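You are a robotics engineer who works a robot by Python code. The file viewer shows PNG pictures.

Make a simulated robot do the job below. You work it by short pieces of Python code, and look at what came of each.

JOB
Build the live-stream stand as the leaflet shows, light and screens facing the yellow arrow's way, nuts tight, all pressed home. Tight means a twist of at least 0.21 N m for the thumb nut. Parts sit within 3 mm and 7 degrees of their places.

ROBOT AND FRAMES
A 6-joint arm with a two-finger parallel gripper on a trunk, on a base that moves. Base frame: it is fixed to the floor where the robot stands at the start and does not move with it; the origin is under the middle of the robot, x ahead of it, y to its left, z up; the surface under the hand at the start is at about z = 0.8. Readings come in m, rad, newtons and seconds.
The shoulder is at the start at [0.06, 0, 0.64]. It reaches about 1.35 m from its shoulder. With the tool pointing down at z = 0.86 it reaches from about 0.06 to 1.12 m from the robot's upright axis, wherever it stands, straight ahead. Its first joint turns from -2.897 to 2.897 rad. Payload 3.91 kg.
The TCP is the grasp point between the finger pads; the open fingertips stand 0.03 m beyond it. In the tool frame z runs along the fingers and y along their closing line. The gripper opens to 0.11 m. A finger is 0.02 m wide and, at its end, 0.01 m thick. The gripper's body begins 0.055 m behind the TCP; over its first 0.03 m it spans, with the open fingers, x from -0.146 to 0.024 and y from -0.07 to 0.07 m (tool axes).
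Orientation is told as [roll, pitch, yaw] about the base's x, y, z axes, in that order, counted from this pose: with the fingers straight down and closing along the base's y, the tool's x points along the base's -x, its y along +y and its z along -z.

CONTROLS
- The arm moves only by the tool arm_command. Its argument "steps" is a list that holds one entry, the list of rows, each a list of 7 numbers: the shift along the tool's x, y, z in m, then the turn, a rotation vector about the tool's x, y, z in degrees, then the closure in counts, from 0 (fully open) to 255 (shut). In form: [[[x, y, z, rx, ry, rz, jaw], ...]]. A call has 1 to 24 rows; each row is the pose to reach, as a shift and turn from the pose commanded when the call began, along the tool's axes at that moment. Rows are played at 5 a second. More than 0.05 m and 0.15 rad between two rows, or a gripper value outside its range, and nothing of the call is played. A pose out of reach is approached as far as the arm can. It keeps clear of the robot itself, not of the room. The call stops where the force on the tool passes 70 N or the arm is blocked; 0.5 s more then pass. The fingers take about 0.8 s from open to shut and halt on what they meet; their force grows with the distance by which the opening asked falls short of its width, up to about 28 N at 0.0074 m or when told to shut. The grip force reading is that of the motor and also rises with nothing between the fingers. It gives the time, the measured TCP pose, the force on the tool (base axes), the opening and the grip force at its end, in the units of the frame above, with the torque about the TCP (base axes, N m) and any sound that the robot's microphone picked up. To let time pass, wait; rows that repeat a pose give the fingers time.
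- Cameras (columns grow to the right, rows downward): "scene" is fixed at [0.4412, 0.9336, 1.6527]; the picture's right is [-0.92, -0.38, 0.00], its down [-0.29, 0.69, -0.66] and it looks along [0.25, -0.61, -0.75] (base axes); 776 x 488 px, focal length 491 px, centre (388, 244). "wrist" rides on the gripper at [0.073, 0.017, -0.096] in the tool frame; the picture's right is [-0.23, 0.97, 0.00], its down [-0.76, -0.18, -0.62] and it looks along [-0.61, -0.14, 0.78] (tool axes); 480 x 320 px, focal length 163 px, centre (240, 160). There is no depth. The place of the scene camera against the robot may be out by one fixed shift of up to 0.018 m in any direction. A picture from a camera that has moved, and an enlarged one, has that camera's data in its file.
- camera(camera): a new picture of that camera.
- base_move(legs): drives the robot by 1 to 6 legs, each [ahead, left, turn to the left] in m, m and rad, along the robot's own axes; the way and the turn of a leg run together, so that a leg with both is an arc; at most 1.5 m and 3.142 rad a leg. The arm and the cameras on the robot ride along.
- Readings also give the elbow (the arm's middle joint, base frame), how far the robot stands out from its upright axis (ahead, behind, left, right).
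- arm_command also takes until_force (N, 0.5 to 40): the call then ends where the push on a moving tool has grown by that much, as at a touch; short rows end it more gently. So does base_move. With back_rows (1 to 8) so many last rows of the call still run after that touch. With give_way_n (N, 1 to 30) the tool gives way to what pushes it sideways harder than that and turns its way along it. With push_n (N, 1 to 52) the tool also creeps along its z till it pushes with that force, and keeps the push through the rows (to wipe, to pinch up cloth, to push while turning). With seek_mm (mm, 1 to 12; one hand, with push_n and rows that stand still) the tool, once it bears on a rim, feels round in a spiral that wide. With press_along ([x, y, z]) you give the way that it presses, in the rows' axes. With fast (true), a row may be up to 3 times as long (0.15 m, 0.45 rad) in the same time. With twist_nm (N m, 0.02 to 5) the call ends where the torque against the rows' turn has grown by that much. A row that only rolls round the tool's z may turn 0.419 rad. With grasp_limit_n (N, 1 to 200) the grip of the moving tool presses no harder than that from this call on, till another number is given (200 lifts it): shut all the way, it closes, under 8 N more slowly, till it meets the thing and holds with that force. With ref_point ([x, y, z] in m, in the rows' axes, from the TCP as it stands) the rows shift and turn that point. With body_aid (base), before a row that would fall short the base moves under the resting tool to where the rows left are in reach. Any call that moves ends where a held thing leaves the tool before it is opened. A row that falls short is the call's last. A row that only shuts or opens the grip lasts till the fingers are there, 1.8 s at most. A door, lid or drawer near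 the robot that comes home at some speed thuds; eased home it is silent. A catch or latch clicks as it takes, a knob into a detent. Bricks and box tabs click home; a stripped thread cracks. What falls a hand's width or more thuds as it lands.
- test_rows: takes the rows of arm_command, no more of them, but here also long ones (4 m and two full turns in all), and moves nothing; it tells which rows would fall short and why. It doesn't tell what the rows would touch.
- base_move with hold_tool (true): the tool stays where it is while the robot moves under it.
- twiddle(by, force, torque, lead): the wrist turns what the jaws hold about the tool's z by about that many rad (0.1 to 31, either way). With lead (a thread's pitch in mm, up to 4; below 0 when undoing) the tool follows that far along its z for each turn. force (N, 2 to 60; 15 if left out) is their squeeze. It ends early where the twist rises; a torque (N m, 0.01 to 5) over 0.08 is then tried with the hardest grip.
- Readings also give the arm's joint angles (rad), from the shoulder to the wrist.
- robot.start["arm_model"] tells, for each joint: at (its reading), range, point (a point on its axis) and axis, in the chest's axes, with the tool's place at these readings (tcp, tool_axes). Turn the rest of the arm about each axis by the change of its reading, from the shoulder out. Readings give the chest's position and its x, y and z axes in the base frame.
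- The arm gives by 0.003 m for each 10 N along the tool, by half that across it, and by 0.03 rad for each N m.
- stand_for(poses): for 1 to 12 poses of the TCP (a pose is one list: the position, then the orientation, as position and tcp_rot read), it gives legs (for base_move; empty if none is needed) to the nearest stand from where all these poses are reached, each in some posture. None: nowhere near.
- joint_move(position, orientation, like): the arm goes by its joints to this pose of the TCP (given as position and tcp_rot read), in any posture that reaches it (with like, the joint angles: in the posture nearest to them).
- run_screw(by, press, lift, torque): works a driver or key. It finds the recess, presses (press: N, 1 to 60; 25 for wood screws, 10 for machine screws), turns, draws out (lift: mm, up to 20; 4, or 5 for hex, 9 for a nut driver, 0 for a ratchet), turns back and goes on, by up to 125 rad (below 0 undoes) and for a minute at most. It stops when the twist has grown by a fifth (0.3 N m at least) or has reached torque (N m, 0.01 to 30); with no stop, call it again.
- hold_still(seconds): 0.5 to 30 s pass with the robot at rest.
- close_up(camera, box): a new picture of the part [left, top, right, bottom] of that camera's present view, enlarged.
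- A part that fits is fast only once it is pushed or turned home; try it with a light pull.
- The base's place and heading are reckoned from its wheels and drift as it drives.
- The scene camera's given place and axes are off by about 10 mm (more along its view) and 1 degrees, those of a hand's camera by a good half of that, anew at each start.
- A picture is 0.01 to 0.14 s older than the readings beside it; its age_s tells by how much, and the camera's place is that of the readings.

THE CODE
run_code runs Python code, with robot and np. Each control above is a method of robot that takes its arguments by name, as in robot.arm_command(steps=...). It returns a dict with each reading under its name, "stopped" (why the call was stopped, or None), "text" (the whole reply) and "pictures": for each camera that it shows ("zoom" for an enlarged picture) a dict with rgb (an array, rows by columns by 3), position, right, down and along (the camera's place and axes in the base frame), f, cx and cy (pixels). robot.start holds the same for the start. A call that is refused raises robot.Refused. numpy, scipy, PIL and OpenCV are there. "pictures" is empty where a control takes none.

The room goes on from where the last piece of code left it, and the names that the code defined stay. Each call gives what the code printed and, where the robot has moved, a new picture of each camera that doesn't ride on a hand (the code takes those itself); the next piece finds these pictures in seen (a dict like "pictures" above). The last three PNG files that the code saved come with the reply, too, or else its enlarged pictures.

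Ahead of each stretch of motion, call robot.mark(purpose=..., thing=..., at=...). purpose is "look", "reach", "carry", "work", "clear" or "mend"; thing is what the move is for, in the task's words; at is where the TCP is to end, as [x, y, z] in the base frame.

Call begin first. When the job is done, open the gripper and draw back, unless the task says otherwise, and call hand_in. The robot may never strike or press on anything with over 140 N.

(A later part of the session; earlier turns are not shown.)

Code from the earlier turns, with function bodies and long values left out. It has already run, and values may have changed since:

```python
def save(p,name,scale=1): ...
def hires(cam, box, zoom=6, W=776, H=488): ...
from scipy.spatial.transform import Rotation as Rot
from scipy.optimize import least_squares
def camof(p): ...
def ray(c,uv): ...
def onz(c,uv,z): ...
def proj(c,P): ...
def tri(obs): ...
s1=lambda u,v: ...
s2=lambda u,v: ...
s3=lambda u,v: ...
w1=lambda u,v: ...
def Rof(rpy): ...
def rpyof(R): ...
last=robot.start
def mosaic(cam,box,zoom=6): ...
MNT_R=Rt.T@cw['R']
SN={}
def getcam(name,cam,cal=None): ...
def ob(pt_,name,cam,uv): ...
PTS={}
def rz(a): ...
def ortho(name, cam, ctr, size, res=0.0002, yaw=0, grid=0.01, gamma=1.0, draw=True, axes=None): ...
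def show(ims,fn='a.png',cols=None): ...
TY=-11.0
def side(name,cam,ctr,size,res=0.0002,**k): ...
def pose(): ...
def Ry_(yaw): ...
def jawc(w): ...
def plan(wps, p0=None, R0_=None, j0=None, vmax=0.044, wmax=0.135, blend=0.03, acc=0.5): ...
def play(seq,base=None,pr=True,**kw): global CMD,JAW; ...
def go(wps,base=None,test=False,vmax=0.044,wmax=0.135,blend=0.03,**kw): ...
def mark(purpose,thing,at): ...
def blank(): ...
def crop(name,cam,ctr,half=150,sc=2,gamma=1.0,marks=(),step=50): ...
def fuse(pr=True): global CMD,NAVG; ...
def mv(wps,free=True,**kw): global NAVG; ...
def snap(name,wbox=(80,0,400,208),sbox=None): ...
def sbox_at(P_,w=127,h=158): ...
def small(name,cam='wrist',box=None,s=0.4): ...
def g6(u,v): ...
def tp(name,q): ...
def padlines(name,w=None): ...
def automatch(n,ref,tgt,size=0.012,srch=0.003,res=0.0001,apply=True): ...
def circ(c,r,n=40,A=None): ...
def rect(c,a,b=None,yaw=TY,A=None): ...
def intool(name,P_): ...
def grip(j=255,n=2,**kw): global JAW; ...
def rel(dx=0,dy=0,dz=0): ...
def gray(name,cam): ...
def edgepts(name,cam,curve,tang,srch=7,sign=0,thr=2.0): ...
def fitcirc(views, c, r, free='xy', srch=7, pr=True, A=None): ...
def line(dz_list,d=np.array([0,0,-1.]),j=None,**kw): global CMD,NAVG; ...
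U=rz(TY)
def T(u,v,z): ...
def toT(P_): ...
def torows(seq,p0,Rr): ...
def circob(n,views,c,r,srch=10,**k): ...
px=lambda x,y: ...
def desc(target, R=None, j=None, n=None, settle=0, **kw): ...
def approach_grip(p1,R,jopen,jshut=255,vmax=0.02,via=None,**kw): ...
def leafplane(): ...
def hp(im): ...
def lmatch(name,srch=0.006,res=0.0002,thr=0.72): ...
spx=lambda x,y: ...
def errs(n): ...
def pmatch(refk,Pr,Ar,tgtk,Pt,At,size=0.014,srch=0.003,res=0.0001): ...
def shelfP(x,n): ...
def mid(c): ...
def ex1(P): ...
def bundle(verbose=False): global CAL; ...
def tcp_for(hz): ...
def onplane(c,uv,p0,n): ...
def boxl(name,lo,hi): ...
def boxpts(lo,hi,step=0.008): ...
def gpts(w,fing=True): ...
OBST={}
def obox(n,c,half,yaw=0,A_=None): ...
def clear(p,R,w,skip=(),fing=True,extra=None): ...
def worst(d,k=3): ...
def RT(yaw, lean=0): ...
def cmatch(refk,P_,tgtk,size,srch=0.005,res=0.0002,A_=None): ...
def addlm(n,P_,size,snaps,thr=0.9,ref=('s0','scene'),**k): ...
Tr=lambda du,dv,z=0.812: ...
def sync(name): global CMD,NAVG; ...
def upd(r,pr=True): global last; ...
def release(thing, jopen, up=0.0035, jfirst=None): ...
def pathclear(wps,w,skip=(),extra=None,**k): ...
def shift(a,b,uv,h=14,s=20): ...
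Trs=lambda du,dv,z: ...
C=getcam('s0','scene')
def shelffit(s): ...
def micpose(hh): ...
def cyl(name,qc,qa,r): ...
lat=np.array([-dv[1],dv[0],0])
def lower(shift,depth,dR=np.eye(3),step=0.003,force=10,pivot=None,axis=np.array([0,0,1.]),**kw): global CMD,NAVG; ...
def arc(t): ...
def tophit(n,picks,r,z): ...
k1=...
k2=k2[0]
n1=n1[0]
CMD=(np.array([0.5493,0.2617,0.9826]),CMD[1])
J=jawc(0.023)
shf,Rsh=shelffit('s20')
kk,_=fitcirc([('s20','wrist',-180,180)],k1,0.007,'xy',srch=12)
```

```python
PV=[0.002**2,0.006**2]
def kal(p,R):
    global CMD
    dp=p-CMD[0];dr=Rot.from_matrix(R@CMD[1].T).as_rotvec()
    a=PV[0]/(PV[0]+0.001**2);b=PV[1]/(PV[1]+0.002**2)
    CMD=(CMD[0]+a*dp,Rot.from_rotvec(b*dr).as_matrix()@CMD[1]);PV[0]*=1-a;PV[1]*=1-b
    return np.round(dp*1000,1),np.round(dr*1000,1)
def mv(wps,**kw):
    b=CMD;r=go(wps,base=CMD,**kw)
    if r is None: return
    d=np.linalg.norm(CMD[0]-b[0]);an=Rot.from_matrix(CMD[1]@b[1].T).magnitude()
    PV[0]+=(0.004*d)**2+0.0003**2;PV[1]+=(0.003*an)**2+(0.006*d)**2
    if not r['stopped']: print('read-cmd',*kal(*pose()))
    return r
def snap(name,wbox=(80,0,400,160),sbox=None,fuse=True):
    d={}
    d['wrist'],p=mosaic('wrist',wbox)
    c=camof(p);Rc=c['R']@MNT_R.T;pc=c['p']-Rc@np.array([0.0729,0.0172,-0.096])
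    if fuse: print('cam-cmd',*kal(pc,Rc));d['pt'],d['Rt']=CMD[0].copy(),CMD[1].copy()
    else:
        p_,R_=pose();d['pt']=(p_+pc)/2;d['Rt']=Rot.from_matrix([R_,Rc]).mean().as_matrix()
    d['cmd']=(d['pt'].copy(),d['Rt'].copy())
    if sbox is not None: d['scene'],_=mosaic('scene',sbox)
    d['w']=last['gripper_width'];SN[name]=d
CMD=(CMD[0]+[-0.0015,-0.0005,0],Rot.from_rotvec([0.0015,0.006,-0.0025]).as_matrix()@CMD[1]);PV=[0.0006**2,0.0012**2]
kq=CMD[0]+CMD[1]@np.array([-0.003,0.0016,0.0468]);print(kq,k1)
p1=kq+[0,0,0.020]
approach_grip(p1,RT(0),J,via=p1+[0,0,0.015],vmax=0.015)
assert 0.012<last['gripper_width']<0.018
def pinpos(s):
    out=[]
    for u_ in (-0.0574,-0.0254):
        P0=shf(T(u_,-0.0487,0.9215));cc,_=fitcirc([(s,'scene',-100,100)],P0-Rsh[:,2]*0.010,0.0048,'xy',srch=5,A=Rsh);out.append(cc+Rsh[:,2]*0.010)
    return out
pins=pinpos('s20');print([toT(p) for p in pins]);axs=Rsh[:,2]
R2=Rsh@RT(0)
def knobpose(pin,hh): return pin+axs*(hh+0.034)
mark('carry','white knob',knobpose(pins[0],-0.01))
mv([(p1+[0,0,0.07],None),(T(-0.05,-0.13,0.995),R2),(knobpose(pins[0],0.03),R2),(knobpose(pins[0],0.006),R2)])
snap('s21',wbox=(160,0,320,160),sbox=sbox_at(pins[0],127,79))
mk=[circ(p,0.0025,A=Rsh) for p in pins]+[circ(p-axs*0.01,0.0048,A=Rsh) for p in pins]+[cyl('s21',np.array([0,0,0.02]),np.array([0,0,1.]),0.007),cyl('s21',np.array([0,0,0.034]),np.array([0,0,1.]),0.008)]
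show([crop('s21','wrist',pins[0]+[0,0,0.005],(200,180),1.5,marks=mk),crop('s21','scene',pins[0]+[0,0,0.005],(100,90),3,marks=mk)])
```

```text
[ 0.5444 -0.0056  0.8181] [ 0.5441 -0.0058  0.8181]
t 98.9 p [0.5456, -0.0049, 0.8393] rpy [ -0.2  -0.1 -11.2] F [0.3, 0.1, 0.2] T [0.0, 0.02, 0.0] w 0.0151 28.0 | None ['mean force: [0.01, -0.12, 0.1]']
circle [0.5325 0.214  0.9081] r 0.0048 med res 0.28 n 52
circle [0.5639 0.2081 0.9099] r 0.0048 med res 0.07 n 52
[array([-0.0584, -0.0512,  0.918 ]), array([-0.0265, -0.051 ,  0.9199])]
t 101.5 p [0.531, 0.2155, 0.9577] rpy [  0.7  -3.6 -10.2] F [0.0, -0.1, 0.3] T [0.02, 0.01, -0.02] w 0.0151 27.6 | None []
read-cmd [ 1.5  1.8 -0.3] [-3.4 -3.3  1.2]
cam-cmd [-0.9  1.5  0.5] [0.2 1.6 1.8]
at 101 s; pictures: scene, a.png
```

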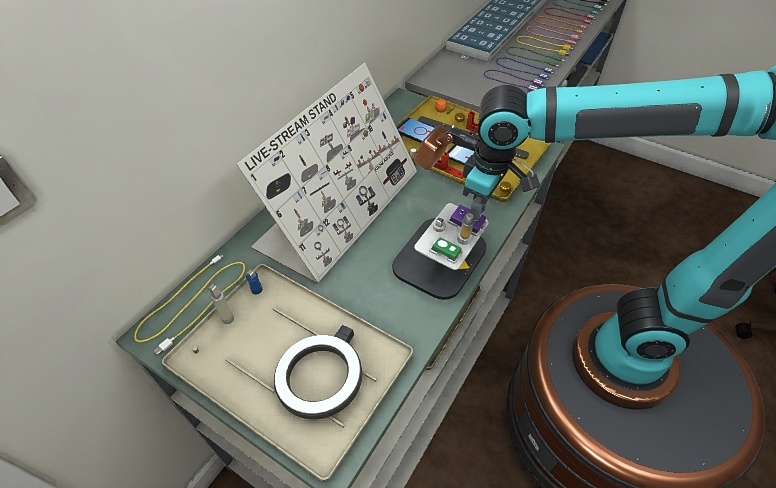

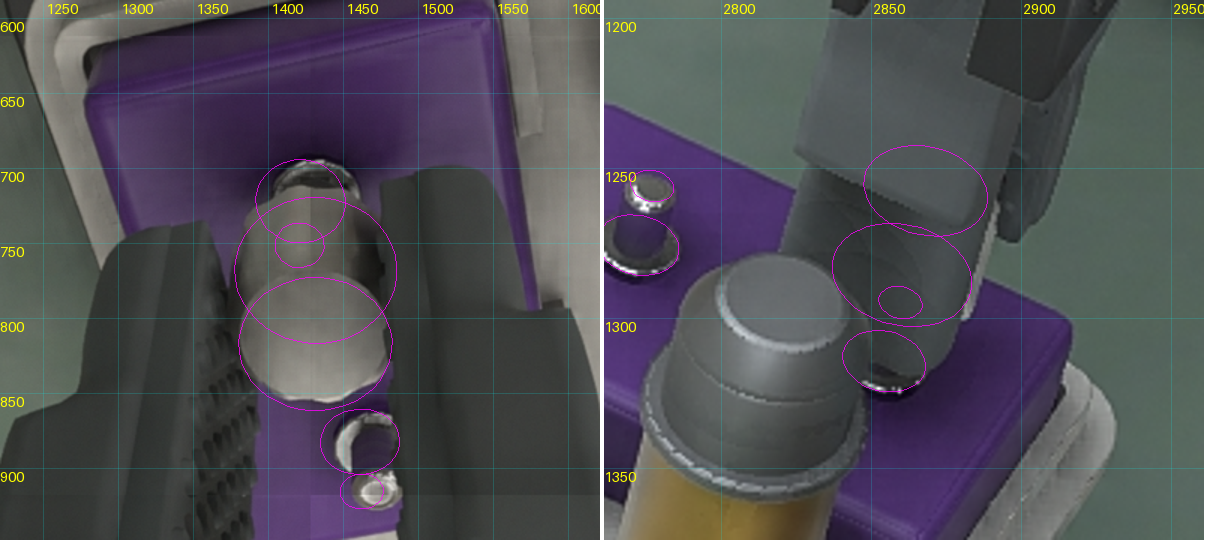

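```python
W=getcam('s21','wrist')
pr_,e=tri([(W,(1471.5,916)),(C,(2776,1256.5))]);print(toT(pr_),e,toT(pins[1]))
zc=pr_[2]-0.010-0.0019
cf,_=fitcirc([('s21','wrist',-75,75)],onz(W,(1432,722),zc),0.0048,'xy',srch=3,A=Rsh)
cfs,_=fitcirc([('s20','scene',-100,100)],np.r_[(pins[0]-axs*0.01)[:2],zc],0.0048,'xy',srch=4,A=Rsh)
print(toT(cf),toT(cfs),intool('s21',cf),intool('s21',cfs))
kt,_=fitcirc([('s21','wrist',-180,180)],tp('s21',[0.0005,0,0.0205]),0.007,'xy',srch=3,A=Rsh);print(intool('s21',kt));blank()
```

```text
[-0.0268 -0.0494  0.921 ] [0.0002 0.0002] [-0.0265 -0.051   0.9199]
circle [0.5327 0.2157 0.9091] r 0.0048 med res 0.28 n 39
circle [0.5324 0.215  0.9091] r 0.0048 med res 0.34 n 52
[-0.0579 -0.0493  0.9091] [-0.0581 -0.0501  0.9091] [0.0004 0.0001 0.049 ] [ 0.0005 -0.0006  0.0489]
circle [0.5308 0.2156 0.9375] r 0.0070 med res 0.89 n 91
[0.0005 0.0001 0.0205]
at 101 s; pictures: a.png
```

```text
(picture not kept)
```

```python
axs=-CMD[1][:,2]
r=lower([0,-0.0002,0],0.021,force=10,axis=axs)
def pull(d=0.004,force=3.5,axis=None):
    axis=-CMD[1][:,2] if axis is None else axis
    z0=np.array(last['position'])
    r=line(list(np.arange(0.001,d+1e-6,0.001))+[d,d],d=axis,until_force=force)
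    print('rose %.1f mm'%((np.array(r['position'])-z0)@axis*1000));return r
if 'snap' in r['text']:
    mark('work','white knob',CMD[0]);pull(0.002,6)
blank()
```

```text
t 104.1 p [0.5308, 0.2138, 0.9417] rpy [  0.7  -3.6 -10.2] F [0.7, -0.2, 2.5] T [0.06, 0.0, -0.04] w 0.0151 28.8 | stopped in row 11: the force on the tool changed by as much as was asked; the commanded po ['mean force: [-6.07, -3.31, 11.27]', 'heard: snap']
went down 16.3 mm
t 105.0 p [0.5298, 0.216, 0.9425] rpy [  0.7  -3.6 -10.2] F [0.7, -0.1, 0.5] T [0.05, -0.04, 0.01] w 0.0151 28.0 | None ['mean force: [0.21, 0.09, 0.12]']
rose 0.9 mm
at 105 s; pictures: scene, a.png
```

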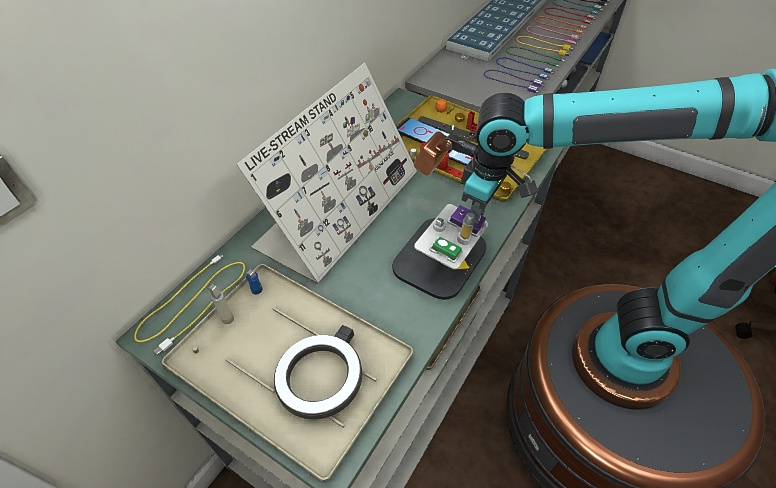

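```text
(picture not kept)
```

```python
SN['k1']={'scene':mosaic('scene',sbox_at(pins[0],127,79))[0]}
r=line([0.001,0.0025,0.0025,0.0025],d=axs)
SN['k2']={'scene':mosaic('scene',sbox_at(pins[0],127,79))[0]}
print('card',shift('k1','k2',(2908,1315),12),'rear pin',shift('k1','k2',(2775,1262),14),'wall',shift('k1','k2',(2925,1345),10))
g2=k2*[1,1,0]+[0,0,0.818-0.010];res=[]
obox('mic0',(0.2785,-0.281,0.81),(0.015,0.015,0.008))
OBST['hold1']=(T(0.148,-0.262,0.831),U@rz(-1.5),np.array([0.04,0.008,0.027]))
obox('rimL',(0.12,-0.2445,0.808),(0.19,0.0015,0.0053),-1.6)
obox('phoneA',(0.066,-0.333,0.814),(0.073,0.035,0.005),-2);obox('phoneB',(0.236,-0.352,0.814),(0.073,0.035,0.005),-2)
for yaw in range(-170,171,10):
    for lean in range(-30,31,5):
        R=RT(yaw,lean);p=g2-R[:,2]*0.03+[0,0,0.01*abs(np.sin(np.radians(lean)))*0.3]
        d={}
        for dp in (np.zeros(3),[0,0,0.03],[0,0,0.06]):
            for n,v in clear(p+dp,R,0.023,skip=('table',)).items(): d[n]=min(d.get(n,9),v*(3 if n in('rimL','phoneB') else 1))
        res.append((min(d.values()),yaw,lean,worst(d,3)))
for L_ in (0,5,10,15,20,25):
    print(L_,[x[1:] for x in sorted([x for x in res if abs(x[2])==L_],reverse=True)[:2]])
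blank()
```

```text
t 106.0 p [0.5292, 0.2149, 0.946] rpy [  0.7  -3.6 -10.2] F [1.2, 0.3, -0.5] T [0.02, -0.01, 0.0] w 0.0151 27.9 | None ['mean force: [0.6, -0.25, -1.14]']
card (2.0, -5.0, 0.94) rear pin (0.7, -4.0, 0.97) wall (1.0, -1.7, 0.96)
0 [(120, 0, [('leaflet', 3), ('hold1', 7), ('rimL', 15)]), (-60, 0, [('leaflet', 3), ('hold1', 7), ('rimL', 15)])]
5 [(120, 5, [('hold1', 9), ('leaflet', 10), ('mic0', 14)]), (-60, -5, [('hold1', 9), ('leaflet', 10), ('mic0', 14)])]
10 [(120, 10, [('hold1', 10), ('mic0', 13), ('rimL', 16)]), (-60, -10, [('hold1', 10), ('mic0', 13), ('rimL', 16)])]
15 [(130, 15, [('rimL', 10), ('hold1', 13), ('mic0', 13)]), (-50, -15, [('rimL', 10), ('hold1', 13), ('mic0', 13)])]
20 [(130, 20, [('rimL', 11), ('mic0', 12), ('hold1', 13)]), (-50, -20, [('rimL', 11), ('mic0', 12), ('hold1', 13)])]
25 [(130, 25, [('mic0', 11), ('rimL', 11), ('hold1', 14)]), (-50, -25, [('mic0', 11), ('rimL', 11), ('hold1', 14)])]
at 106 s; pictures: scene, a.png
```

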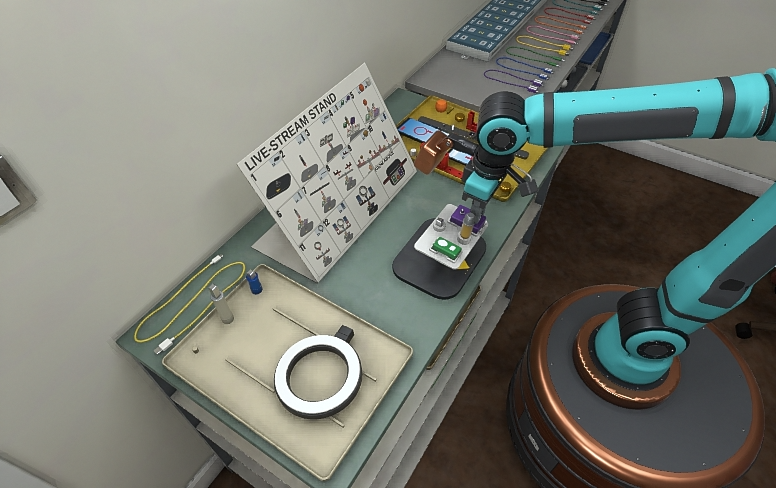

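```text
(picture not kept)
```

```python
line([0.002,0.0035],d=-axs,pr=False)
release('white knob',jawc(0.024),up=0.0005)
Rk=RT(-55,-12);k2=np.r_[k2[:2],0.818]
def gpose(cross,R,qx=0.0): return cross-R@np.array([qx,0,0.03])
p1=gpose(k2-[0,0,0.0095],Rk)
mark('reach','white knob',p1)
w=[(CMD[0]+[0,0,0.06],None),(T(0.17,-0.30,0.97),Rk),(p1+[0,0,0.075],None),(p1+[0,0,0.03],None)]
pathclear(w,0.023);mv(w)
snap('s22',wbox=(120,0,360,160),sbox=sbox_at(T(-0.03,0,0.91),127,158))
shf,Rsh=shelffit('s22')
kk,_=fitcirc([('s22','wrist',-180,180)],k2,0.007,'xy',srch=14);print(toT(kk),toT(k2))
show([crop('s22','wrist',k2,(450,300),0.8,marks=[circ(kk,0.007)]),crop('s22','scene',T(-0.03,0,0.92),(230,220),1,step=1000)])
```

```text
14 [('hold1', 11, 12), ('leaflet', 15, 12), ('rimL', 27, 13), ('mic0', 28, 13)]
t 110.7 p [0.7632, -0.0614, 0.8687] rpy [  0.   11.6 -65.9] F [0.1, 0.2, -0.9] T [-0.01, 0.02, 0.0] w 0.0239 0.0 | None []
read-cmd [-1.8  1.8  0.9] [-5.9 -2.6  1.9]
cam-cmd [-1.1  0.5  1.2] [-0.5 -1.5 -0.8]
[(3.0, 5.3, 0.51), (-4.0, 13.7, 0.74), (2.7, 0.3, 0.73), (1.7, -10.3, 0.99), (-4.0, 3.3, 1.0), (2.0, 0.3, 1.0)]
tilt about u,v,z [ 2.98 -3.87  0.55] shift [-0.1  0.   1.1] [-1.8 -0.1 -0.3 -0.4  0.4  0.3  0.8  0.  -0.1  0.1 -0.3  0. ]
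circle [ 0.7631 -0.0574  0.818 ] r 0.0070 med res 1.02 n 92
[ 0.2203 -0.2735  0.818 ] [ 0.2197 -0.2737  0.818 ]
at 111 s; pictures: scene, a.png
```

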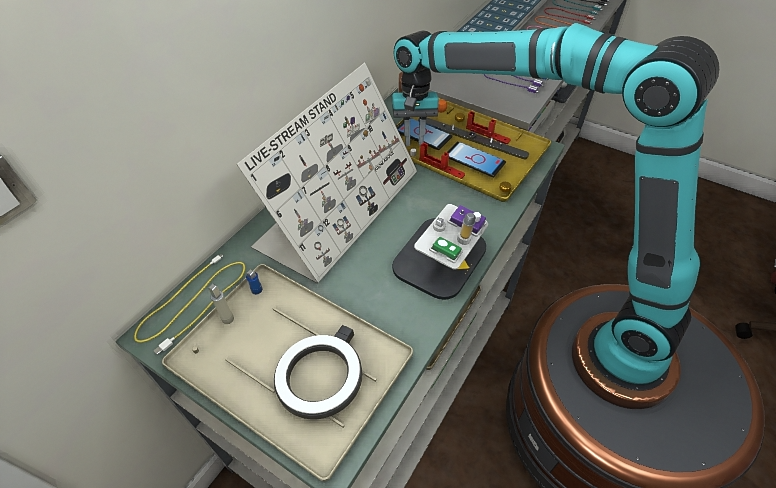

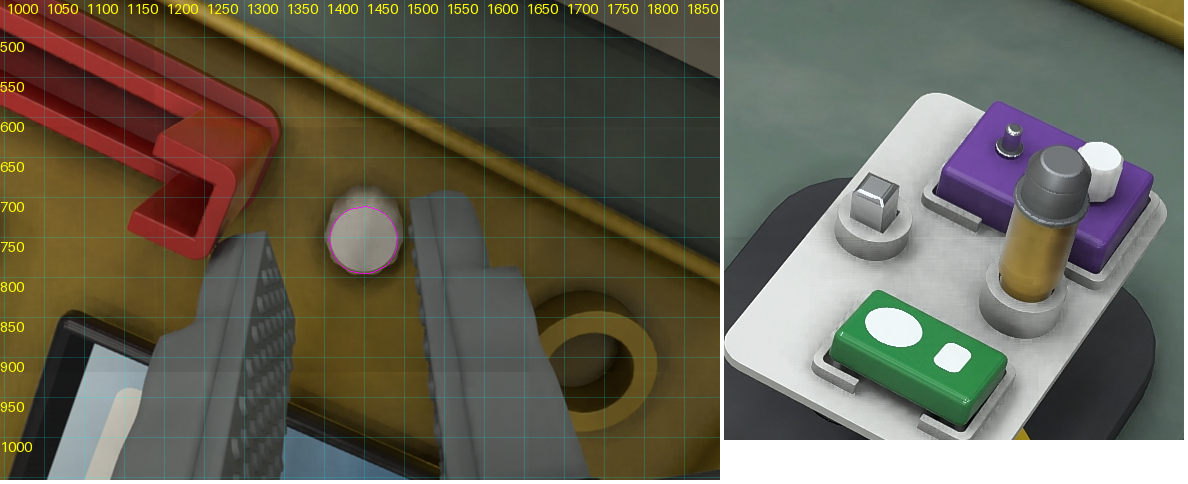

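```python
W=getcam('s22','wrist')
pa,e=tri([(W,(1291,672)),(C,np.array(s1(321,541))*6)]);pb,e2=tri([(W,(1250,781)),(C,np.array(s1(351,516))*6)]);print(toT(pa),e,toT(pb),e2)
a_,b_=toT(pa),toT(pb)
OBST['hold1']=(T(max(a_[0],b_[0])-0.04,(a_[1]+b_[1])/2+0.001,0.828),U@rz(-1.5),np.array([0.04,0.008,a_[2]-0.828]))
p1=gpose(kk-[0,0,0.0095],Rk)
print([worst(clear(p1+[0,0,dz],Rk,0.0235,skip=('table',)),3) for dz in (0,0.015,0.03)]);blank()
```

```text
[ 0.195  -0.2625  0.8526] [0.0002 0.0002] [ 0.1943 -0.2786  0.8511] [0.0003 0.0003]
[[('hold1', 2), ('rimL', 4), ('mic0', 12)], [('hold1', 2), ('rimL', 13), ('leaflet', 19)], [('hold1', 2), ('leaflet', 16), ('mic0', 27)]]
at 111 s; pictures: a.png
```

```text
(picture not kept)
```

```python
res=[]
for yaw in range(-60,-9,5):
    for lean in range(-24,1,3):
      for qx in (0,0.002,0.004):
        R=RT(yaw,lean);p=gpose(kk-[0,0,0.009],R,qx);d={}
        for dz in (0,0.015,0.03,0.06):
            for n,v in clear(p+[0,0,dz],R,0.022,skip=('table','wall','side','leaffoot','phoneA','hold2')).items(): d[n]=min(d.get(n,9),v*(2 if n in('rimL','phoneB') else 1))
        res.append((round(min(d.values()),4),yaw,lean,qx,worst(d,3)))
for x in sorted(res,reverse=True)[:6]: print(x)
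print([x for x in sorted(res,reverse=True) if x[3]==0][:3]);blank()
```

```text
(0.0094, -40, -21, 0.004, [('rimL', 9), ('mic0', 10), ('hold1', 11)])
(0.0093, -40, -18, 0.004, [('rimL', 9), ('hold1', 11), ('mic0', 11)])
(0.0092, -40, -15, 0.004, [('rimL', 9), ('leaflet', 10), ('hold1', 11)])
(0.0091, -40, -24, 0.004, [('mic0', 9), ('rimL', 10), ('hold1', 11)])
(0.0089, -45, -21, 0.004, [('hold1', 9), ('mic0', 9), ('rimL', 11)])
(0.0088, -45, -18, 0.004, [('hold1', 9), ('mic0', 10), ('rimL', 11)])
[(0.0054, -45, -24, 0, [('hold1', 5), ('rimL', 6), ('mic0', 12)]), (0.0052, -45, -21, 0, [('hold1', 5), ('rimL', 6), ('mic0', 12)]), (0.005, -40, -24, 0, [('rimL', 5), ('hold1', 7), ('mic0', 12)])]
at 111 s; pictures: a.png
```

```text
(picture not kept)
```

```python
Rk=RT(-40,-18);p1=gpose(kk-[0,0,0.008],Rk,0.004);J=jawc(0.022)
approach_grip(p1,Rk,J,via=p1+[0,0,0.02],vmax=0.015)
assert 0.012<last['gripper_width']<0.018
q_top=Rk.T@(kk-p1);q_ax=Rk.T@np.array([0,0,-1.]);q_bot=q_top+q_ax*0.0145
axs=Rsh[:,2]
P0=shf(T(-0.0254,-0.0487,0.9125));col,_=fitcirc([('s22','scene',-100,100)],P0,0.0048,'xy',srch=6,A=Rsh);print(toT(col))
R2=Rsh@RT(0,-18)
def kp(hh): return col+axs*hh-R2@q_bot
mark('carry','white knob',kp(0))
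w=[(p1+[0,0,0.075],None),(T(0.10,-0.22,0.99),None),(kp(0.05),R2),(kp(0.016),R2)]
pathclear(w,0.016);mv(w)
snap('s23',wbox=(160,0,320,160),sbox=sbox_at(col,127,79))
mk=[circ(col+axs*0.01,0.0025,A=Rsh),circ(col,0.0048,A=Rsh),cyl('s23',q_top,q_ax,0.007),cyl('s23',q_bot,q_ax,0.008),circ(col+Rsh@U@[-0.032,0,0.0145],0.007,A=Rsh)]
show([crop('s23','wrist',col+[-0.005,0,0.015],(200,200),1.5,marks=mk),crop('s23','scene',col+[-0.01,0,0.015],(100,90),3,marks=mk)])
```

```text
t 113.0 p [0.7722, -0.0681, 0.8366] rpy [ -0.3  18.2 -51.4] F [-0.9, -0.2, 1.1] T [0.06, 0.07, -0.01] w 0.015 28.0 | None ['mean force: [-0.19, 0.01, 0.83]']
circle [0.5635 0.2087 0.9093] r 0.0048 med res 0.08 n 52
[-0.0263 -0.0503  0.9093]
14 [('hold1', 11, 0), ('leaflet', 13, 1), ('rimL', 17, 0), ('table', 18, 0)]
t 117.0 p [0.5758, 0.2022, 0.9598] rpy [ 2.9 14.3 -9.5] F [-0.1, -0.2, 0.3] T [0.04, 0.01, -0.02] w 0.015 27.7 | None []
read-cmd [ 3.3 -2.2 -0. ] [-1.7  3.3  3.2]
cam-cmd [ 0.5 -1.5  0.3] [-0.6  4.7 -1.4]
at 117 s; pictures: scene, a.png
```

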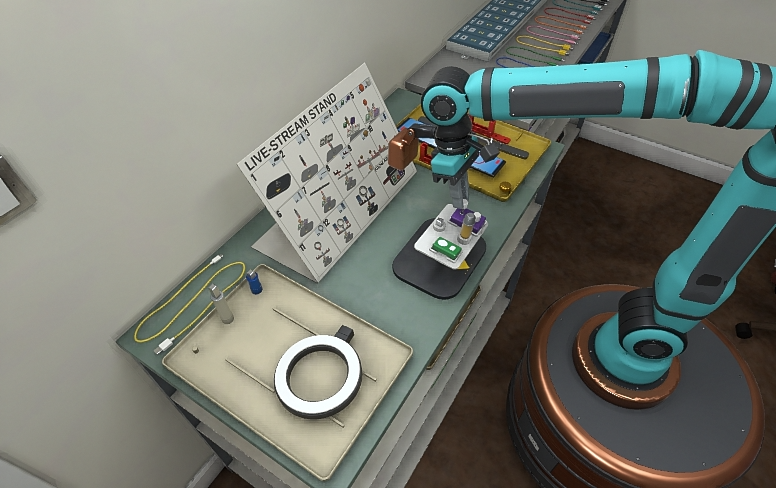

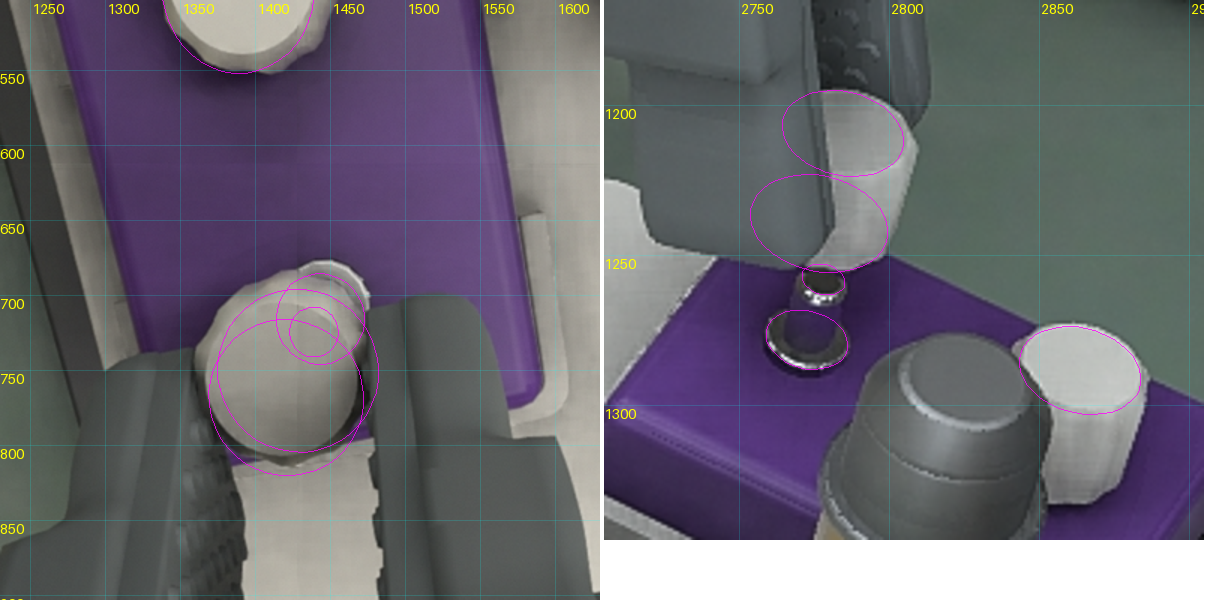

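```python
W=getcam('s23','wrist')
kt,_=fitcirc([('s23','wrist',-180,180)],onz(W,(1417,756),tp('s23',q_top)[2]),0.007,'xy',srch=3,A=Rsh)
cw_,_=fitcirc([('s23','wrist',-50,70)],onz(W,(1446,707),col[2]),0.0048,'xy',srch=3,A=Rsh)
d=kt-cw_;d=d-axs*(d@axs);print('wrist: knob-pin',d@U)
ks,_=fitcirc([('s23','scene',60,200)],tp('s23',q_top),0.007,'xy',srch=4,A=Rsh);d2=ks-col;d2=d2-axs*(d2@axs);print('scene',d2@U,d2@lat,d@lat)
blank()
```

```text
circle [0.5617 0.2055 0.9399] r 0.0070 med res 0.91 n 92
circle [0.5624 0.2097 0.9093] r 0.0048 med res 0.11 n 32
wrist: knob-pin [ 0.0022 -0.0026  0.    ]
circle [0.5627 0.2049 0.9399] r 0.0070 med res 0.29 n 37
scene [ 0.002  -0.0023  0.    ] 0.0011036693082444673 0.0011836601065913493
at 117 s; pictures: a.png
```

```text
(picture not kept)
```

```python
r=lower(U@[-0.0021,0.0025,0],0.023,force=10,axis=axs)
if 'snap' in r['text']:
    mark('work','white knob',CMD[0])
    SN['k1']={'scene':mosaic('scene',sbox_at(pins[0],127,79))[0]}
    r=line([0.002,0.004,0.004,0.004],d=axs)
    SN['k2']={'scene':mosaic('scene',sbox_at(pins[0],127,79))[0]}
    print('card',shift('k1','k2',(2706,1298),10),'wall',shift('k1','k2',(2688,1328),10))
fo=tri([(C,np.array(s1(512,152))*6),(getcam('s1','wrist'),(590,1152))]);print(toT(fo[0]),fo[1])
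fo=fo[0]
show([side('s0','scene',fo-[0,0,0.012],(0.06,0.07),res=0.00018,grid=0.005),crop('s1','wrist',fo,(60,50),3.5,marks=[circ(fo,0.013)],step=20)])
```

```text
t 119.7 p [0.5758, 0.2059, 0.9436] rpy [ 3.  14.4 -9.7] F [-0.7, 0.4, 2.5] T [0.07, 0.01, 0.04] w 0.015 28.2 | stopped in row 11: the force on the tool changed by as much as was asked; the commanded po ['heard: snap']
went down 16.5 mm
t 120.5 p [0.5742, 0.2058, 0.947] rpy [ 2.9 14.4 -9.6] F [-0.2, 1.5, -0.5] T [0.04, -0.02, -0.03] w 0.015 28.1 | None ['mean force: [-0.08, 1.04, -0.86]']
card (1.0, -6.3, 0.96) wall (0.0, -1.3, 0.98)
[ 0.2607 -0.5011  0.8213] [0.0024 0.0024]
at 121 s; pictures: scene, a.png
```

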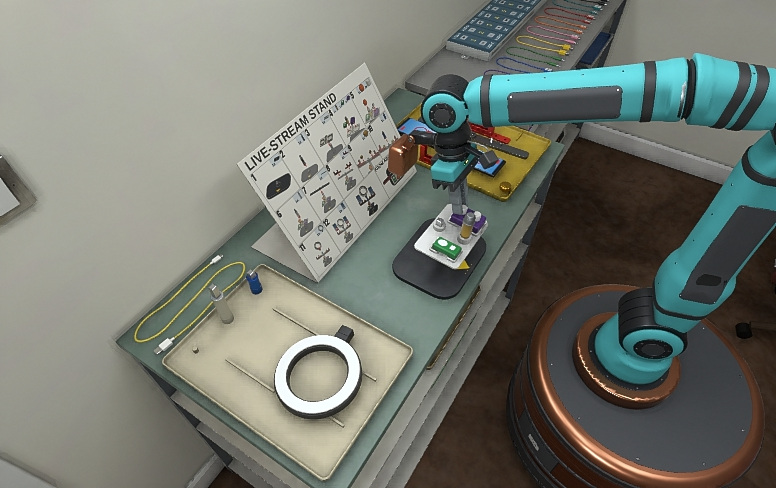

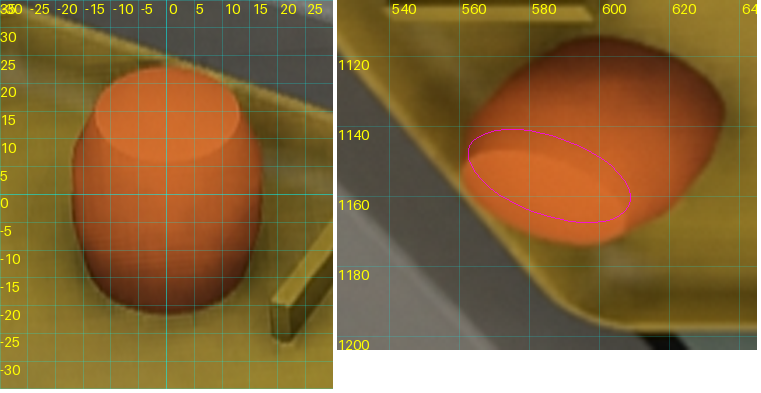

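```python
line([0.002,0.0045],d=-axs,pr=False)
release('white knob',jawc(0.024),up=0.0005)
fo=onz(C,proj(C,fo+[0,0,0.0025]),0.832);print(toT(fo),[toT(onz(C,np.array(uv)*6,0.82)) for uv in ((447,50),(487,58),(406,83),(529,122))])
Rf=RT(-65);J=jawc(0.046)
mark('reach','foam cap',fo+[0,0,0.008])
w=[(CMD[0]+[0,0,0.06],None),(fo+[-0.03,0.05,0.14],Rf,J),(fo+[0,0,0.09],None),(fo+[0,0,0.05],None)]
pathclear(w,0.046);mv(w)
snap('s24',wbox=(120,0,360,160),sbox=sbox_at(T(-0.03,0,0.91),127,158))
shf,Rsh=shelffit('s24')
kk,rr=fitcirc([('s24','wrist',-180,180)],fo,0.013,'xyr',srch=14)
ks,_=fitcirc([('s0','scene',-180,180)],fo,0.013,'xyr',srch=5)
W=getcam('s24','wrist');fo,e=tri([(W,proj(W,kk)),(C,proj(C,ks))]);print(toT(fo),e)
show([crop('s24','wrist',fo,(450,300),0.8,marks=[circ(fo,0.013)]),crop('s24','scene',T(-0.03,0,0.92),(230,220),1,step=1000)])
```

```text
[ 0.2553 -0.4899  0.832 ] [array([ 0.393 , -0.7815,  0.82  ]), array([ 0.2574, -0.8049,  0.82  ]), array([ 0.4052, -0.5374,  0.82  ]), array([ 0.008 , -0.5501,  0.82  ])]
17 [('foam', 13, 16), ('table', 48, 16), ('side', 49, 16), ('leaflet', 67, 6)]
t 126.5 p [0.7561, -0.2787, 0.8818] rpy [ -0.2  -0.2 -76.1] F [0.6, 0.2, 0.6] T [0.0, -0.05, 0.0] w 0.0458 0.2 | None []
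read-cmd [ 0.  -2.2 -0.2] [-4.8  2.9 -1.6]
cam-cmd [-0.3  0.5  0.3] [ 1.6 -1.1  0.5]
[(3.0, 5.3, 0.5), (-4.7, 17.0, 0.7), (2.3, -1.0, 0.72), (1.3, -13.3, 0.99), (-4.7, 6.0, 1.0), (1.3, -0.7, 0.99)]
tilt about u,v,z [ 4.13 -4.53  0.56] shift [0.1 0.1 1. ] [-0.3 -0.1  0.6  0.   0.2  0.   0.1  0.   0.3  0.2]
circle [ 0.7565 -0.2767  0.832 ] r 0.0159 med res 0.74 n 92
circle [ 0.7559 -0.2767  0.832 ] r 0.0129 med res 0.10 n 92
[ 0.2556 -0.4902  0.8317] [0.0003 0.0003]
at 127 s; pictures: scene, a.png
```

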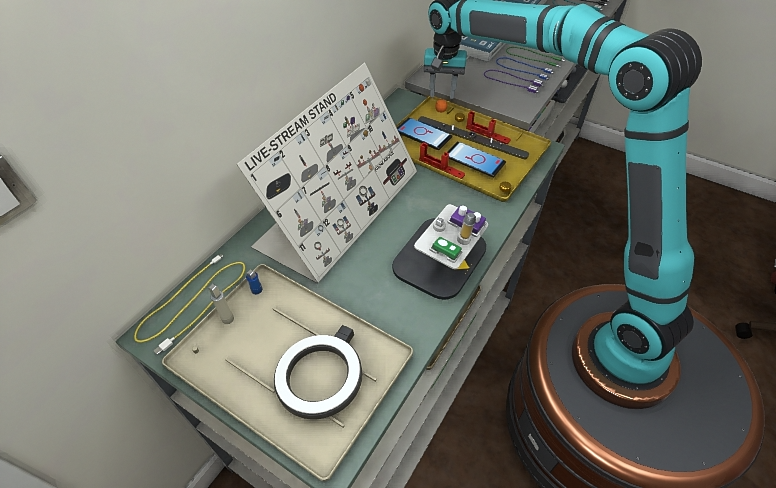

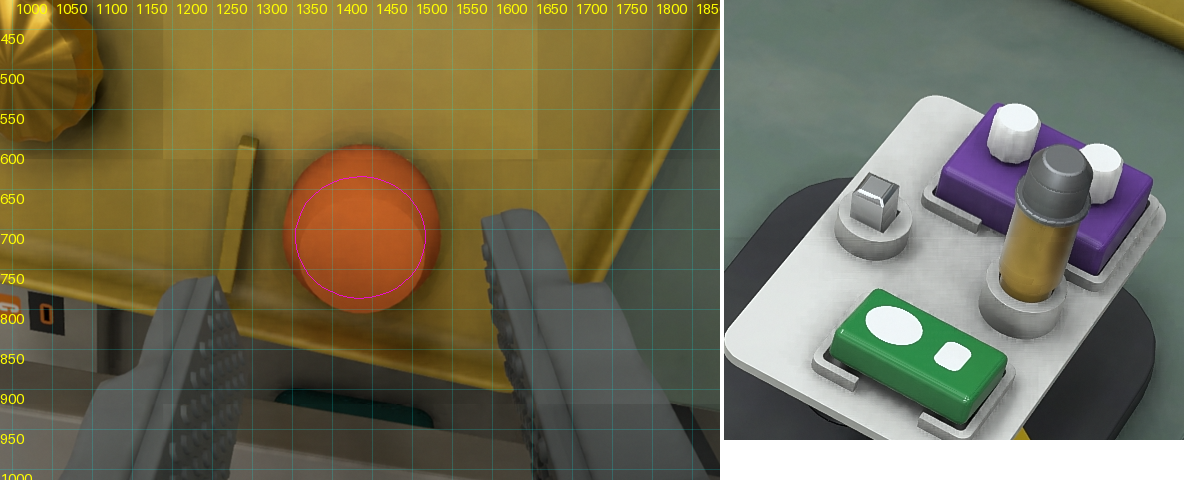

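```python
kk,rr=fitcirc([('s24','wrist',-180,180)],onz(W,(1437,731),0.832),0.013,'xy',srch=3)
fo,e=tri([(W,proj(W,kk)),(C,proj(C,ks))]);print(toT(fo),e)
eq,_=fitcirc([('s24','wrist',-100,100)],fo-[0,0,0.014],0.017,'xy',srch=5);print(toT(eq))
p1=np.r_[(kk[:2]+eq[:2])/2,0.8408]
approach_grip(p1,Rf,jawc(0.044),via=p1+[0,0,0.025],vmax=0.015)
assert 0.028<last['gripper_width']<0.037
axs=Rsh[:,2]
mt0=shf(T(-0.0576,0,0.966));mt,_=fitcirc([('s24','scene',-180,180)],mt0,0.0068,'xy',srch=8,A=Rsh);print(toT(mt0),toT(mt))
R2=Rsh@RT(0);q_ax=np.array([0,0,1.]);q_top=np.array([0,0,0.0088]);q_bot=np.array([0,0,0.0368])
def kp(hh): return mt+axs*hh-R2@q_bot
mark('carry','foam cap',kp(-0.015))
w=[(p1+[0,0,0.07],None),(T(0.02,-0.15,1.05),R2),(kp(0.04),R2),(kp(0.010),R2)]
pathclear(w,0.034);mv(w)
snap('s25',wbox=(160,0,320,160),sbox=sbox_at(mt,127,79))
mk=[circ(mt,0.0068,A=Rsh),circ(mt-axs*0.016,0.012,A=Rsh),cyl('s25',q_top,q_ax,0.013),cyl('s25',q_bot,q_ax,0.013),cyl('s25',(q_top+q_bot)/2,q_ax,0.017)]
show([crop('s25','wrist',mt+[0,0,0.01],(200,220),1.3,marks=mk),crop('s25','scene',mt+[0,0,0.005],(100,100),2.8,marks=mk)])
```

```text
circle [ 0.7567 -0.2803  0.832 ] r 0.0130 med res 1.39 n 92
[ 0.2572 -0.495   0.8285] [0.0003 0.0003]
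circle [ 0.7566 -0.2809  0.8145] r 0.0170 med res 0.70 n 52
[ 0.2567 -0.4941  0.8145]
t 128.6 p [0.7575, -0.2782, 0.8406] rpy [ -0.3  -0.1 -76.1] F [1.3, 0.3, 0.4] T [-0.01, -0.02, 0.01] w 0.032 28.5 | None ['mean force: [0.56, 0.35, 0.71]']
circle [0.5361 0.2585 0.9621] r 0.0068 med res 0.60 n 92
[-0.0627 -0.0053  0.9621] [-0.0627 -0.0067  0.9621]
18 [('foam', 0, 0), ('table', 24, 0), ('side', 37, 0), ('hold2', 63, 3)]
t 133.3 p [0.532, 0.2591, 1.0104] rpy [  4.1  -4.4 -10.6] F [-0.3, 0.0, -0.3] T [0.02, -0.02, 0.02] w 0.032 28.3 | None []
read-cmd [0.1 3.3 1.8] [0.5 2.3 0.1]
cam-cmd [-0.9  0.1 -1.6] [1.1 2.8 0.4]
at 133 s; pictures: scene, a.png
```

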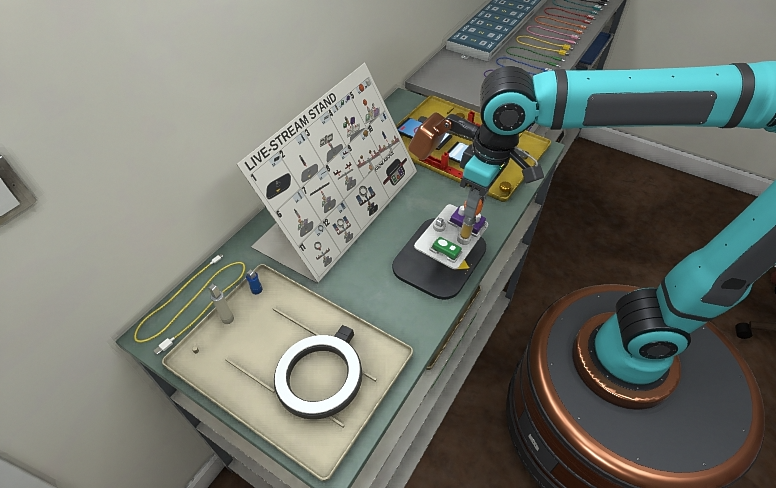

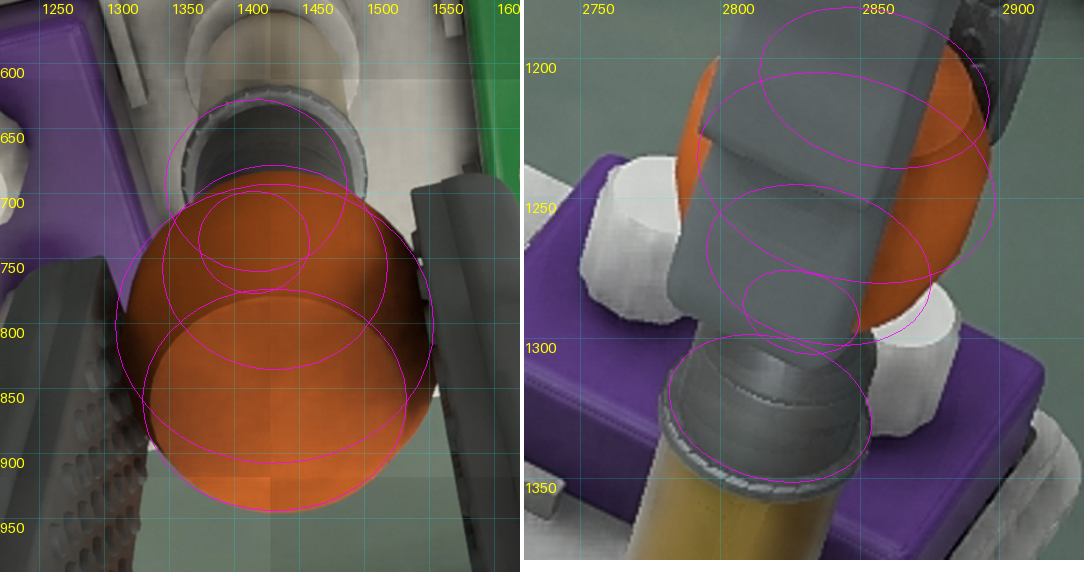

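```python
W=getcam('s25','wrist');cz=mt-axs*0.0165
a,ra=fitcirc([('s25','wrist',-100,100)],onz(W,(1430,688),cz[2]),0.0122,'xyr',srch=3,A=Rsh)
b,rb=fitcirc([('s25','scene',-100,100)],cz,0.0125,'xyr',srch=4,A=Rsh)
colr,e=tri([(W,proj(W,a)),(C,proj(C,b))]);print('collar',toT(colr),e)
ft,_=fitcirc([('s25','wrist',-180,180)],onz(W,(1433,861),tp('s25',q_top)[2]),0.013,'xyr',srch=3,A=Rsh)
fe,_=fitcirc([('s25','scene',-115,-75),('s25','scene',70,100)],tp('s25',(q_top+q_bot)/2)+[0.0012,0,0],0.017,'xr',srch=4,A=Rsh)
d=ft-a;d-=axs*(d@axs);d2=fe-b;d2-=axs*(d2@axs);print('wrist',d@U,d@lat,'scene lat',d2@lat);blank()
```

```text
circle [0.5373 0.2622 0.9457] r 0.0124 med res 0.23 n 52
circle [0.5374 0.2598 0.9457] r 0.0123 med res 0.44 n 52
collar [-0.0629 -0.0028  0.948 ] [0.0004 0.0004]
circle [0.533  0.2594 1.0007] r 0.0127 med res 0.14 n 92
circle [0.5355 0.26   0.9868] r 0.0171 med res 0.42 n 21
wrist [0.0006 0.0004 0.0001] 0.0007153066637000365 scene lat 0.0022778831036301254
at 133 s; pictures: a.png
```

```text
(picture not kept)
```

```python
r=lower(U@[-0.0018,-0.0004,0],0.031,force=10,axis=axs)
if 'snap' in r['text']:
    mark('work','foam cap',CMD[0])
    SN['k1']={'scene':mosaic('scene',sbox_at(pins[0],127,79))[0]}
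    r=line([0.002,0.004,0.004,0.004],d=axs,until_force=6)
    SN['k2']={'scene':mosaic('scene',sbox_at(pins[0],127,79))[0]}
    print('socket',shift('k1','k2',(2765,1445),12))
    show([crop(s,'scene',(2800,1330),(120,130),1.6,step=1000) for s in ('k1','k2')])
else: blank()
```

```text
t 136.7 p [0.5319, 0.2587, 0.9824] rpy [  4.   -4.4 -10.4] F [-1.1, 1.1, 2.5] T [-0.05, 0.1, 0.03] w 0.032 27.7 | stopped in row 14: the force on the tool changed by as much as was asked; the commanded po ['heard: snap']
went down 27.1 mm
t 137.7 p [0.5324, 0.2586, 0.9869] rpy [  4.1  -4.4 -10.5] F [-0.1, -0.2, 1.0] T [0.04, -0.05, 0.01] w 0.032 27.5 | None ['mean force: [-0.45, -0.23, -0.04]', 'heard: pop']
socket (1.7, 0.0, 0.99)
at 138 s; pictures: scene, a.png
```

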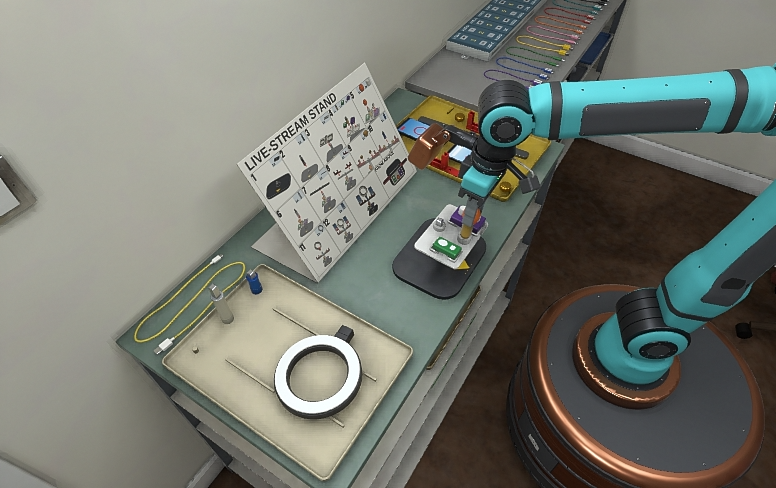

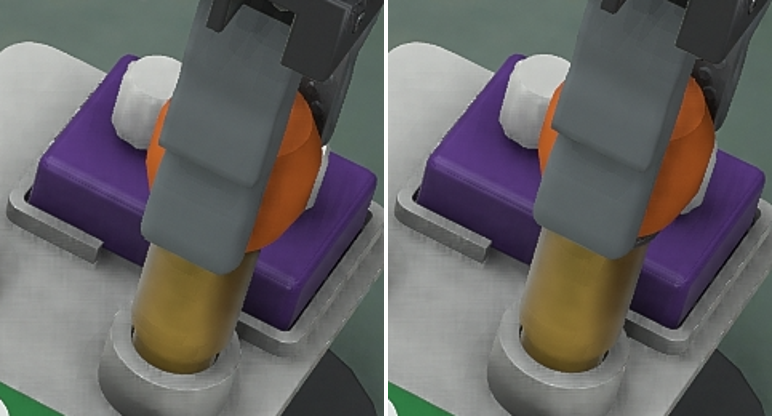

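```python
mark('mend','foam cap',CMD[0]-axs*0.004)
line([0.006,0.013,0.019,0.021],d=axs,pr=False)
r=lower([0,0,0],0.034,force=13,axis=axs)
blank()
```

```text
t 142.2 p [0.5316, 0.2595, 0.9816] rpy [  3.9  -4.1 -10.6] F [-2.8, -0.1, 1.8] T [-0.06, 0.19, -0.03] w 0.032 27.7 | stopped in row 14: the force on the tool changed by as much as was asked; the commanded po ['heard: snap']
went down 25.8 mm
at 142 s; pictures: scene, a.png
```

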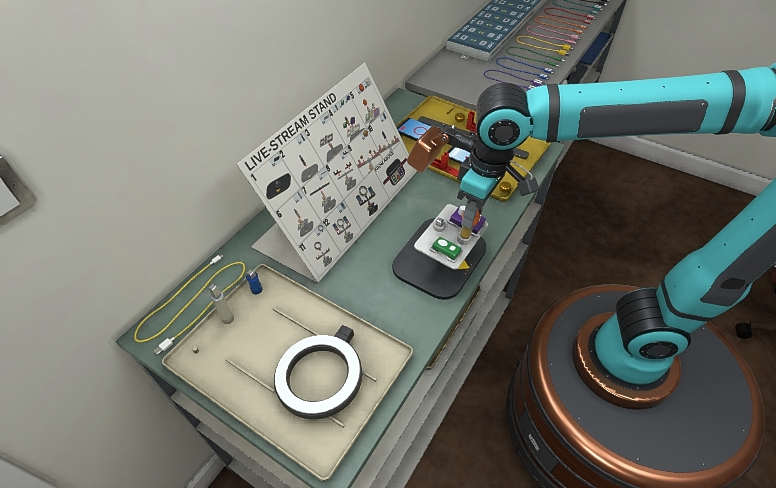

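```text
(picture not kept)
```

```python
mark('work','foam cap',CMD[0])
SN['k1']={'scene':mosaic('scene',sbox_at(pins[0],127,79))[0]}
r=line([0.001,0.002,0.002,0.002,0.002],d=axs)
SN['k2']={'scene':mosaic('scene',sbox_at(pins[0],127,79))[0]}
print('socket',shift('k1','k2',(2765,1445),12));blank()
```

```text
t 143.3 p [0.5315, 0.2593, 0.9818] rpy [  4.   -4.1 -10.5] F [0.3, -0.2, -2.1] T [-0.05, 0.16, 0.02] w 0.032 27.9 | None ['mean force: [-0.35, 0.59, -2.1]']
socket (1.3, 0.0, 0.99)
at 143 s; pictures: scene, a.png
```

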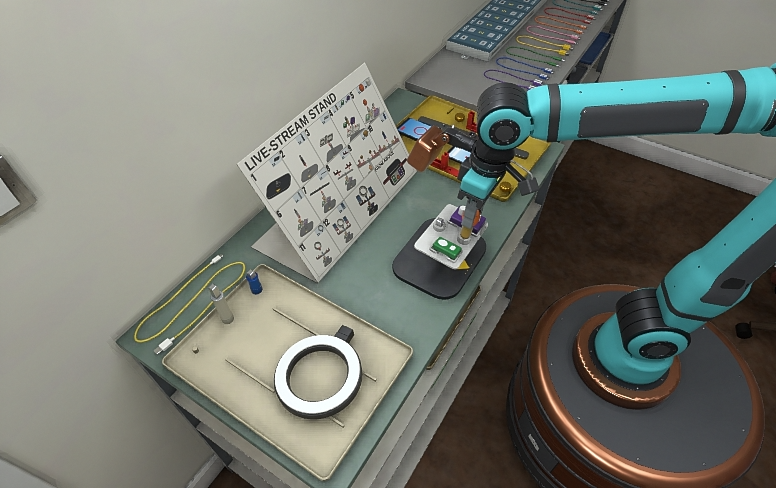

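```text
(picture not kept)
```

```python
release('foam cap',jawc(0.046),up=-0.0008)
gt=PTS['gtop'].copy();print(gt,PTS['ktop'])
obox('grey',(*toT(gt)[:2],0.86),(0.012,0.012,0.056));obox('blue',(0.277,0.281,0.835),(0.012,0.012,0.034))
for n in ('foam','mic0'): OBST.pop(n,None)
obox('mic',(-0.06,0,0.935),(0.02,0.02,0.045));obox('shelf',(-0.032,0,0.905),(0.052,0.08,0.02))
mark('reach','grey pole',gt+[0,0,0.003])
J=jawc(0.034)
w=[(CMD[0]+axs*0.05,None),(gt+[-0.09,-0.04,0.10],RT(90),J),(gt+[0,0,0.075],None),(gt+[0,0,0.04],None)]
pathclear(w,0.04);mv(w,test=True);mv(w)
snap('s26',wbox=(120,0,360,160),sbox=sbox_at(T(-0.03,0,0.91),127,158))
shf,Rsh=shelffit('s26')
def fitsq(name,cam,c,a,yaw,srch=10,free='xy',pr=True,b=None,sides=(0,1,2,3),A_=None):
    # square or rectangle outline fit
    b=a if b is None else b;c=np.array(c,float);cm=getcam(name,cam);x=np.zeros(len(free));A_=np.eye(3) if A_ is None else A_
    def geo(x):
        d=dict(zip(free,x));Rr=A_@rz(yaw+np.degrees(d.get('t',0)*30));aa=a+d.get('a',0);bb=b+d.get('b',d.get('a',0))
        P_=[];Tn=[]
        for k in sides:
            n_=np.array([[1,0,0],[0,1,0],[-1,0,0],[0,-1,0]][k],float);t_=np.array([-n_[1],n_[0],0]);L_=(bb if k%2==0 else aa)*0.36
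            for s in np.linspace(-L_,L_,12): P_.append(n_*[aa/2,bb/2,0]+s*t_);Tn.append(t_)
        return c+[d.get('x',0),d.get('y',0),d.get('z',0)]+np.array(P_)@Rr.T,np.array(Tn)@Rr.T
    for it in range(4):
        P_,Tn=geo(x);uv,n,ok=edgepts(name,cam,P_,Tn,srch if it<2 else 3)
        s=least_squares(lambda x:((proj(cm,geo(x)[0])-uv)*n).sum(1)[ok],x,loss='cauchy',f_scale=0.7,x_scale=0.001);x=s.x
    d=dict(zip(free,x));cc=c+[d.get('x',0),d.get('y',0),d.get('z',0)];yw=yaw+np.degrees(d.get('t',0)*30)
    if pr: print('rect',cc,'yaw %.2f'%yw,'size %.4f %.4f'%(a+d.get('a',0),b+d.get('b',d.get('a',0))),'med %.2f'%np.median(np.abs(s.fun)))
    return cc,yw
g2,yw=fitsq('s26','wrist',gt,0.009,TY,free='xyt')
show([crop('s26','wrist',gt-[0,0,0.01],(150,150),1.5,marks=[rect(g2,0.009,yaw=yw),circ(g2-[0,0,0.028],0.012)]),crop('s26','scene',T(-0.03,0,0.92),(230,220),1,step=1000)])
```

```text
[0.9387 0.5632 0.916 ] [0.9544 0.6469 0.9022]
18 [('mic', -5, 0), ('grey', 13, 17), ('shelf', 42, 0), ('leaflet', 75, 17)]
18 rows; every row is in reach
t 148.4 p [0.9391, 0.5615, 0.954] rpy [ 0.3  0.3 78.8] F [1.0, -0.2, 0.1] T [-0.03, -0.01, -0.02] w 0.0343 0.1 | None []
read-cmd [ 0.4 -1.7 -2. ] [-4.9  6.1 -2.8]
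cam-cmd [-0.1  1.  -1.7] [-1.1  2.7 -0.7]
[(12.0, 13.3, 0.5), (-7.3, 19.3, 0.7), (2.7, 0.0, 0.59), (1.3, -12.7, 0.98), (12.0, 24.0, -0.16), (1.3, 0.0, 0.99)]
tilt about u,v,z [-2.22 -4.93  0.58] shift [0.  0.  8.5] [ 0.3  0.  -0.2 -0.   0.1  0.1]
rect [0.9389 0.5635 0.916 ] yaw -11.33 size 0.0090 0.0090 med 0.23
at 148 s; pictures: scene, a.png
```

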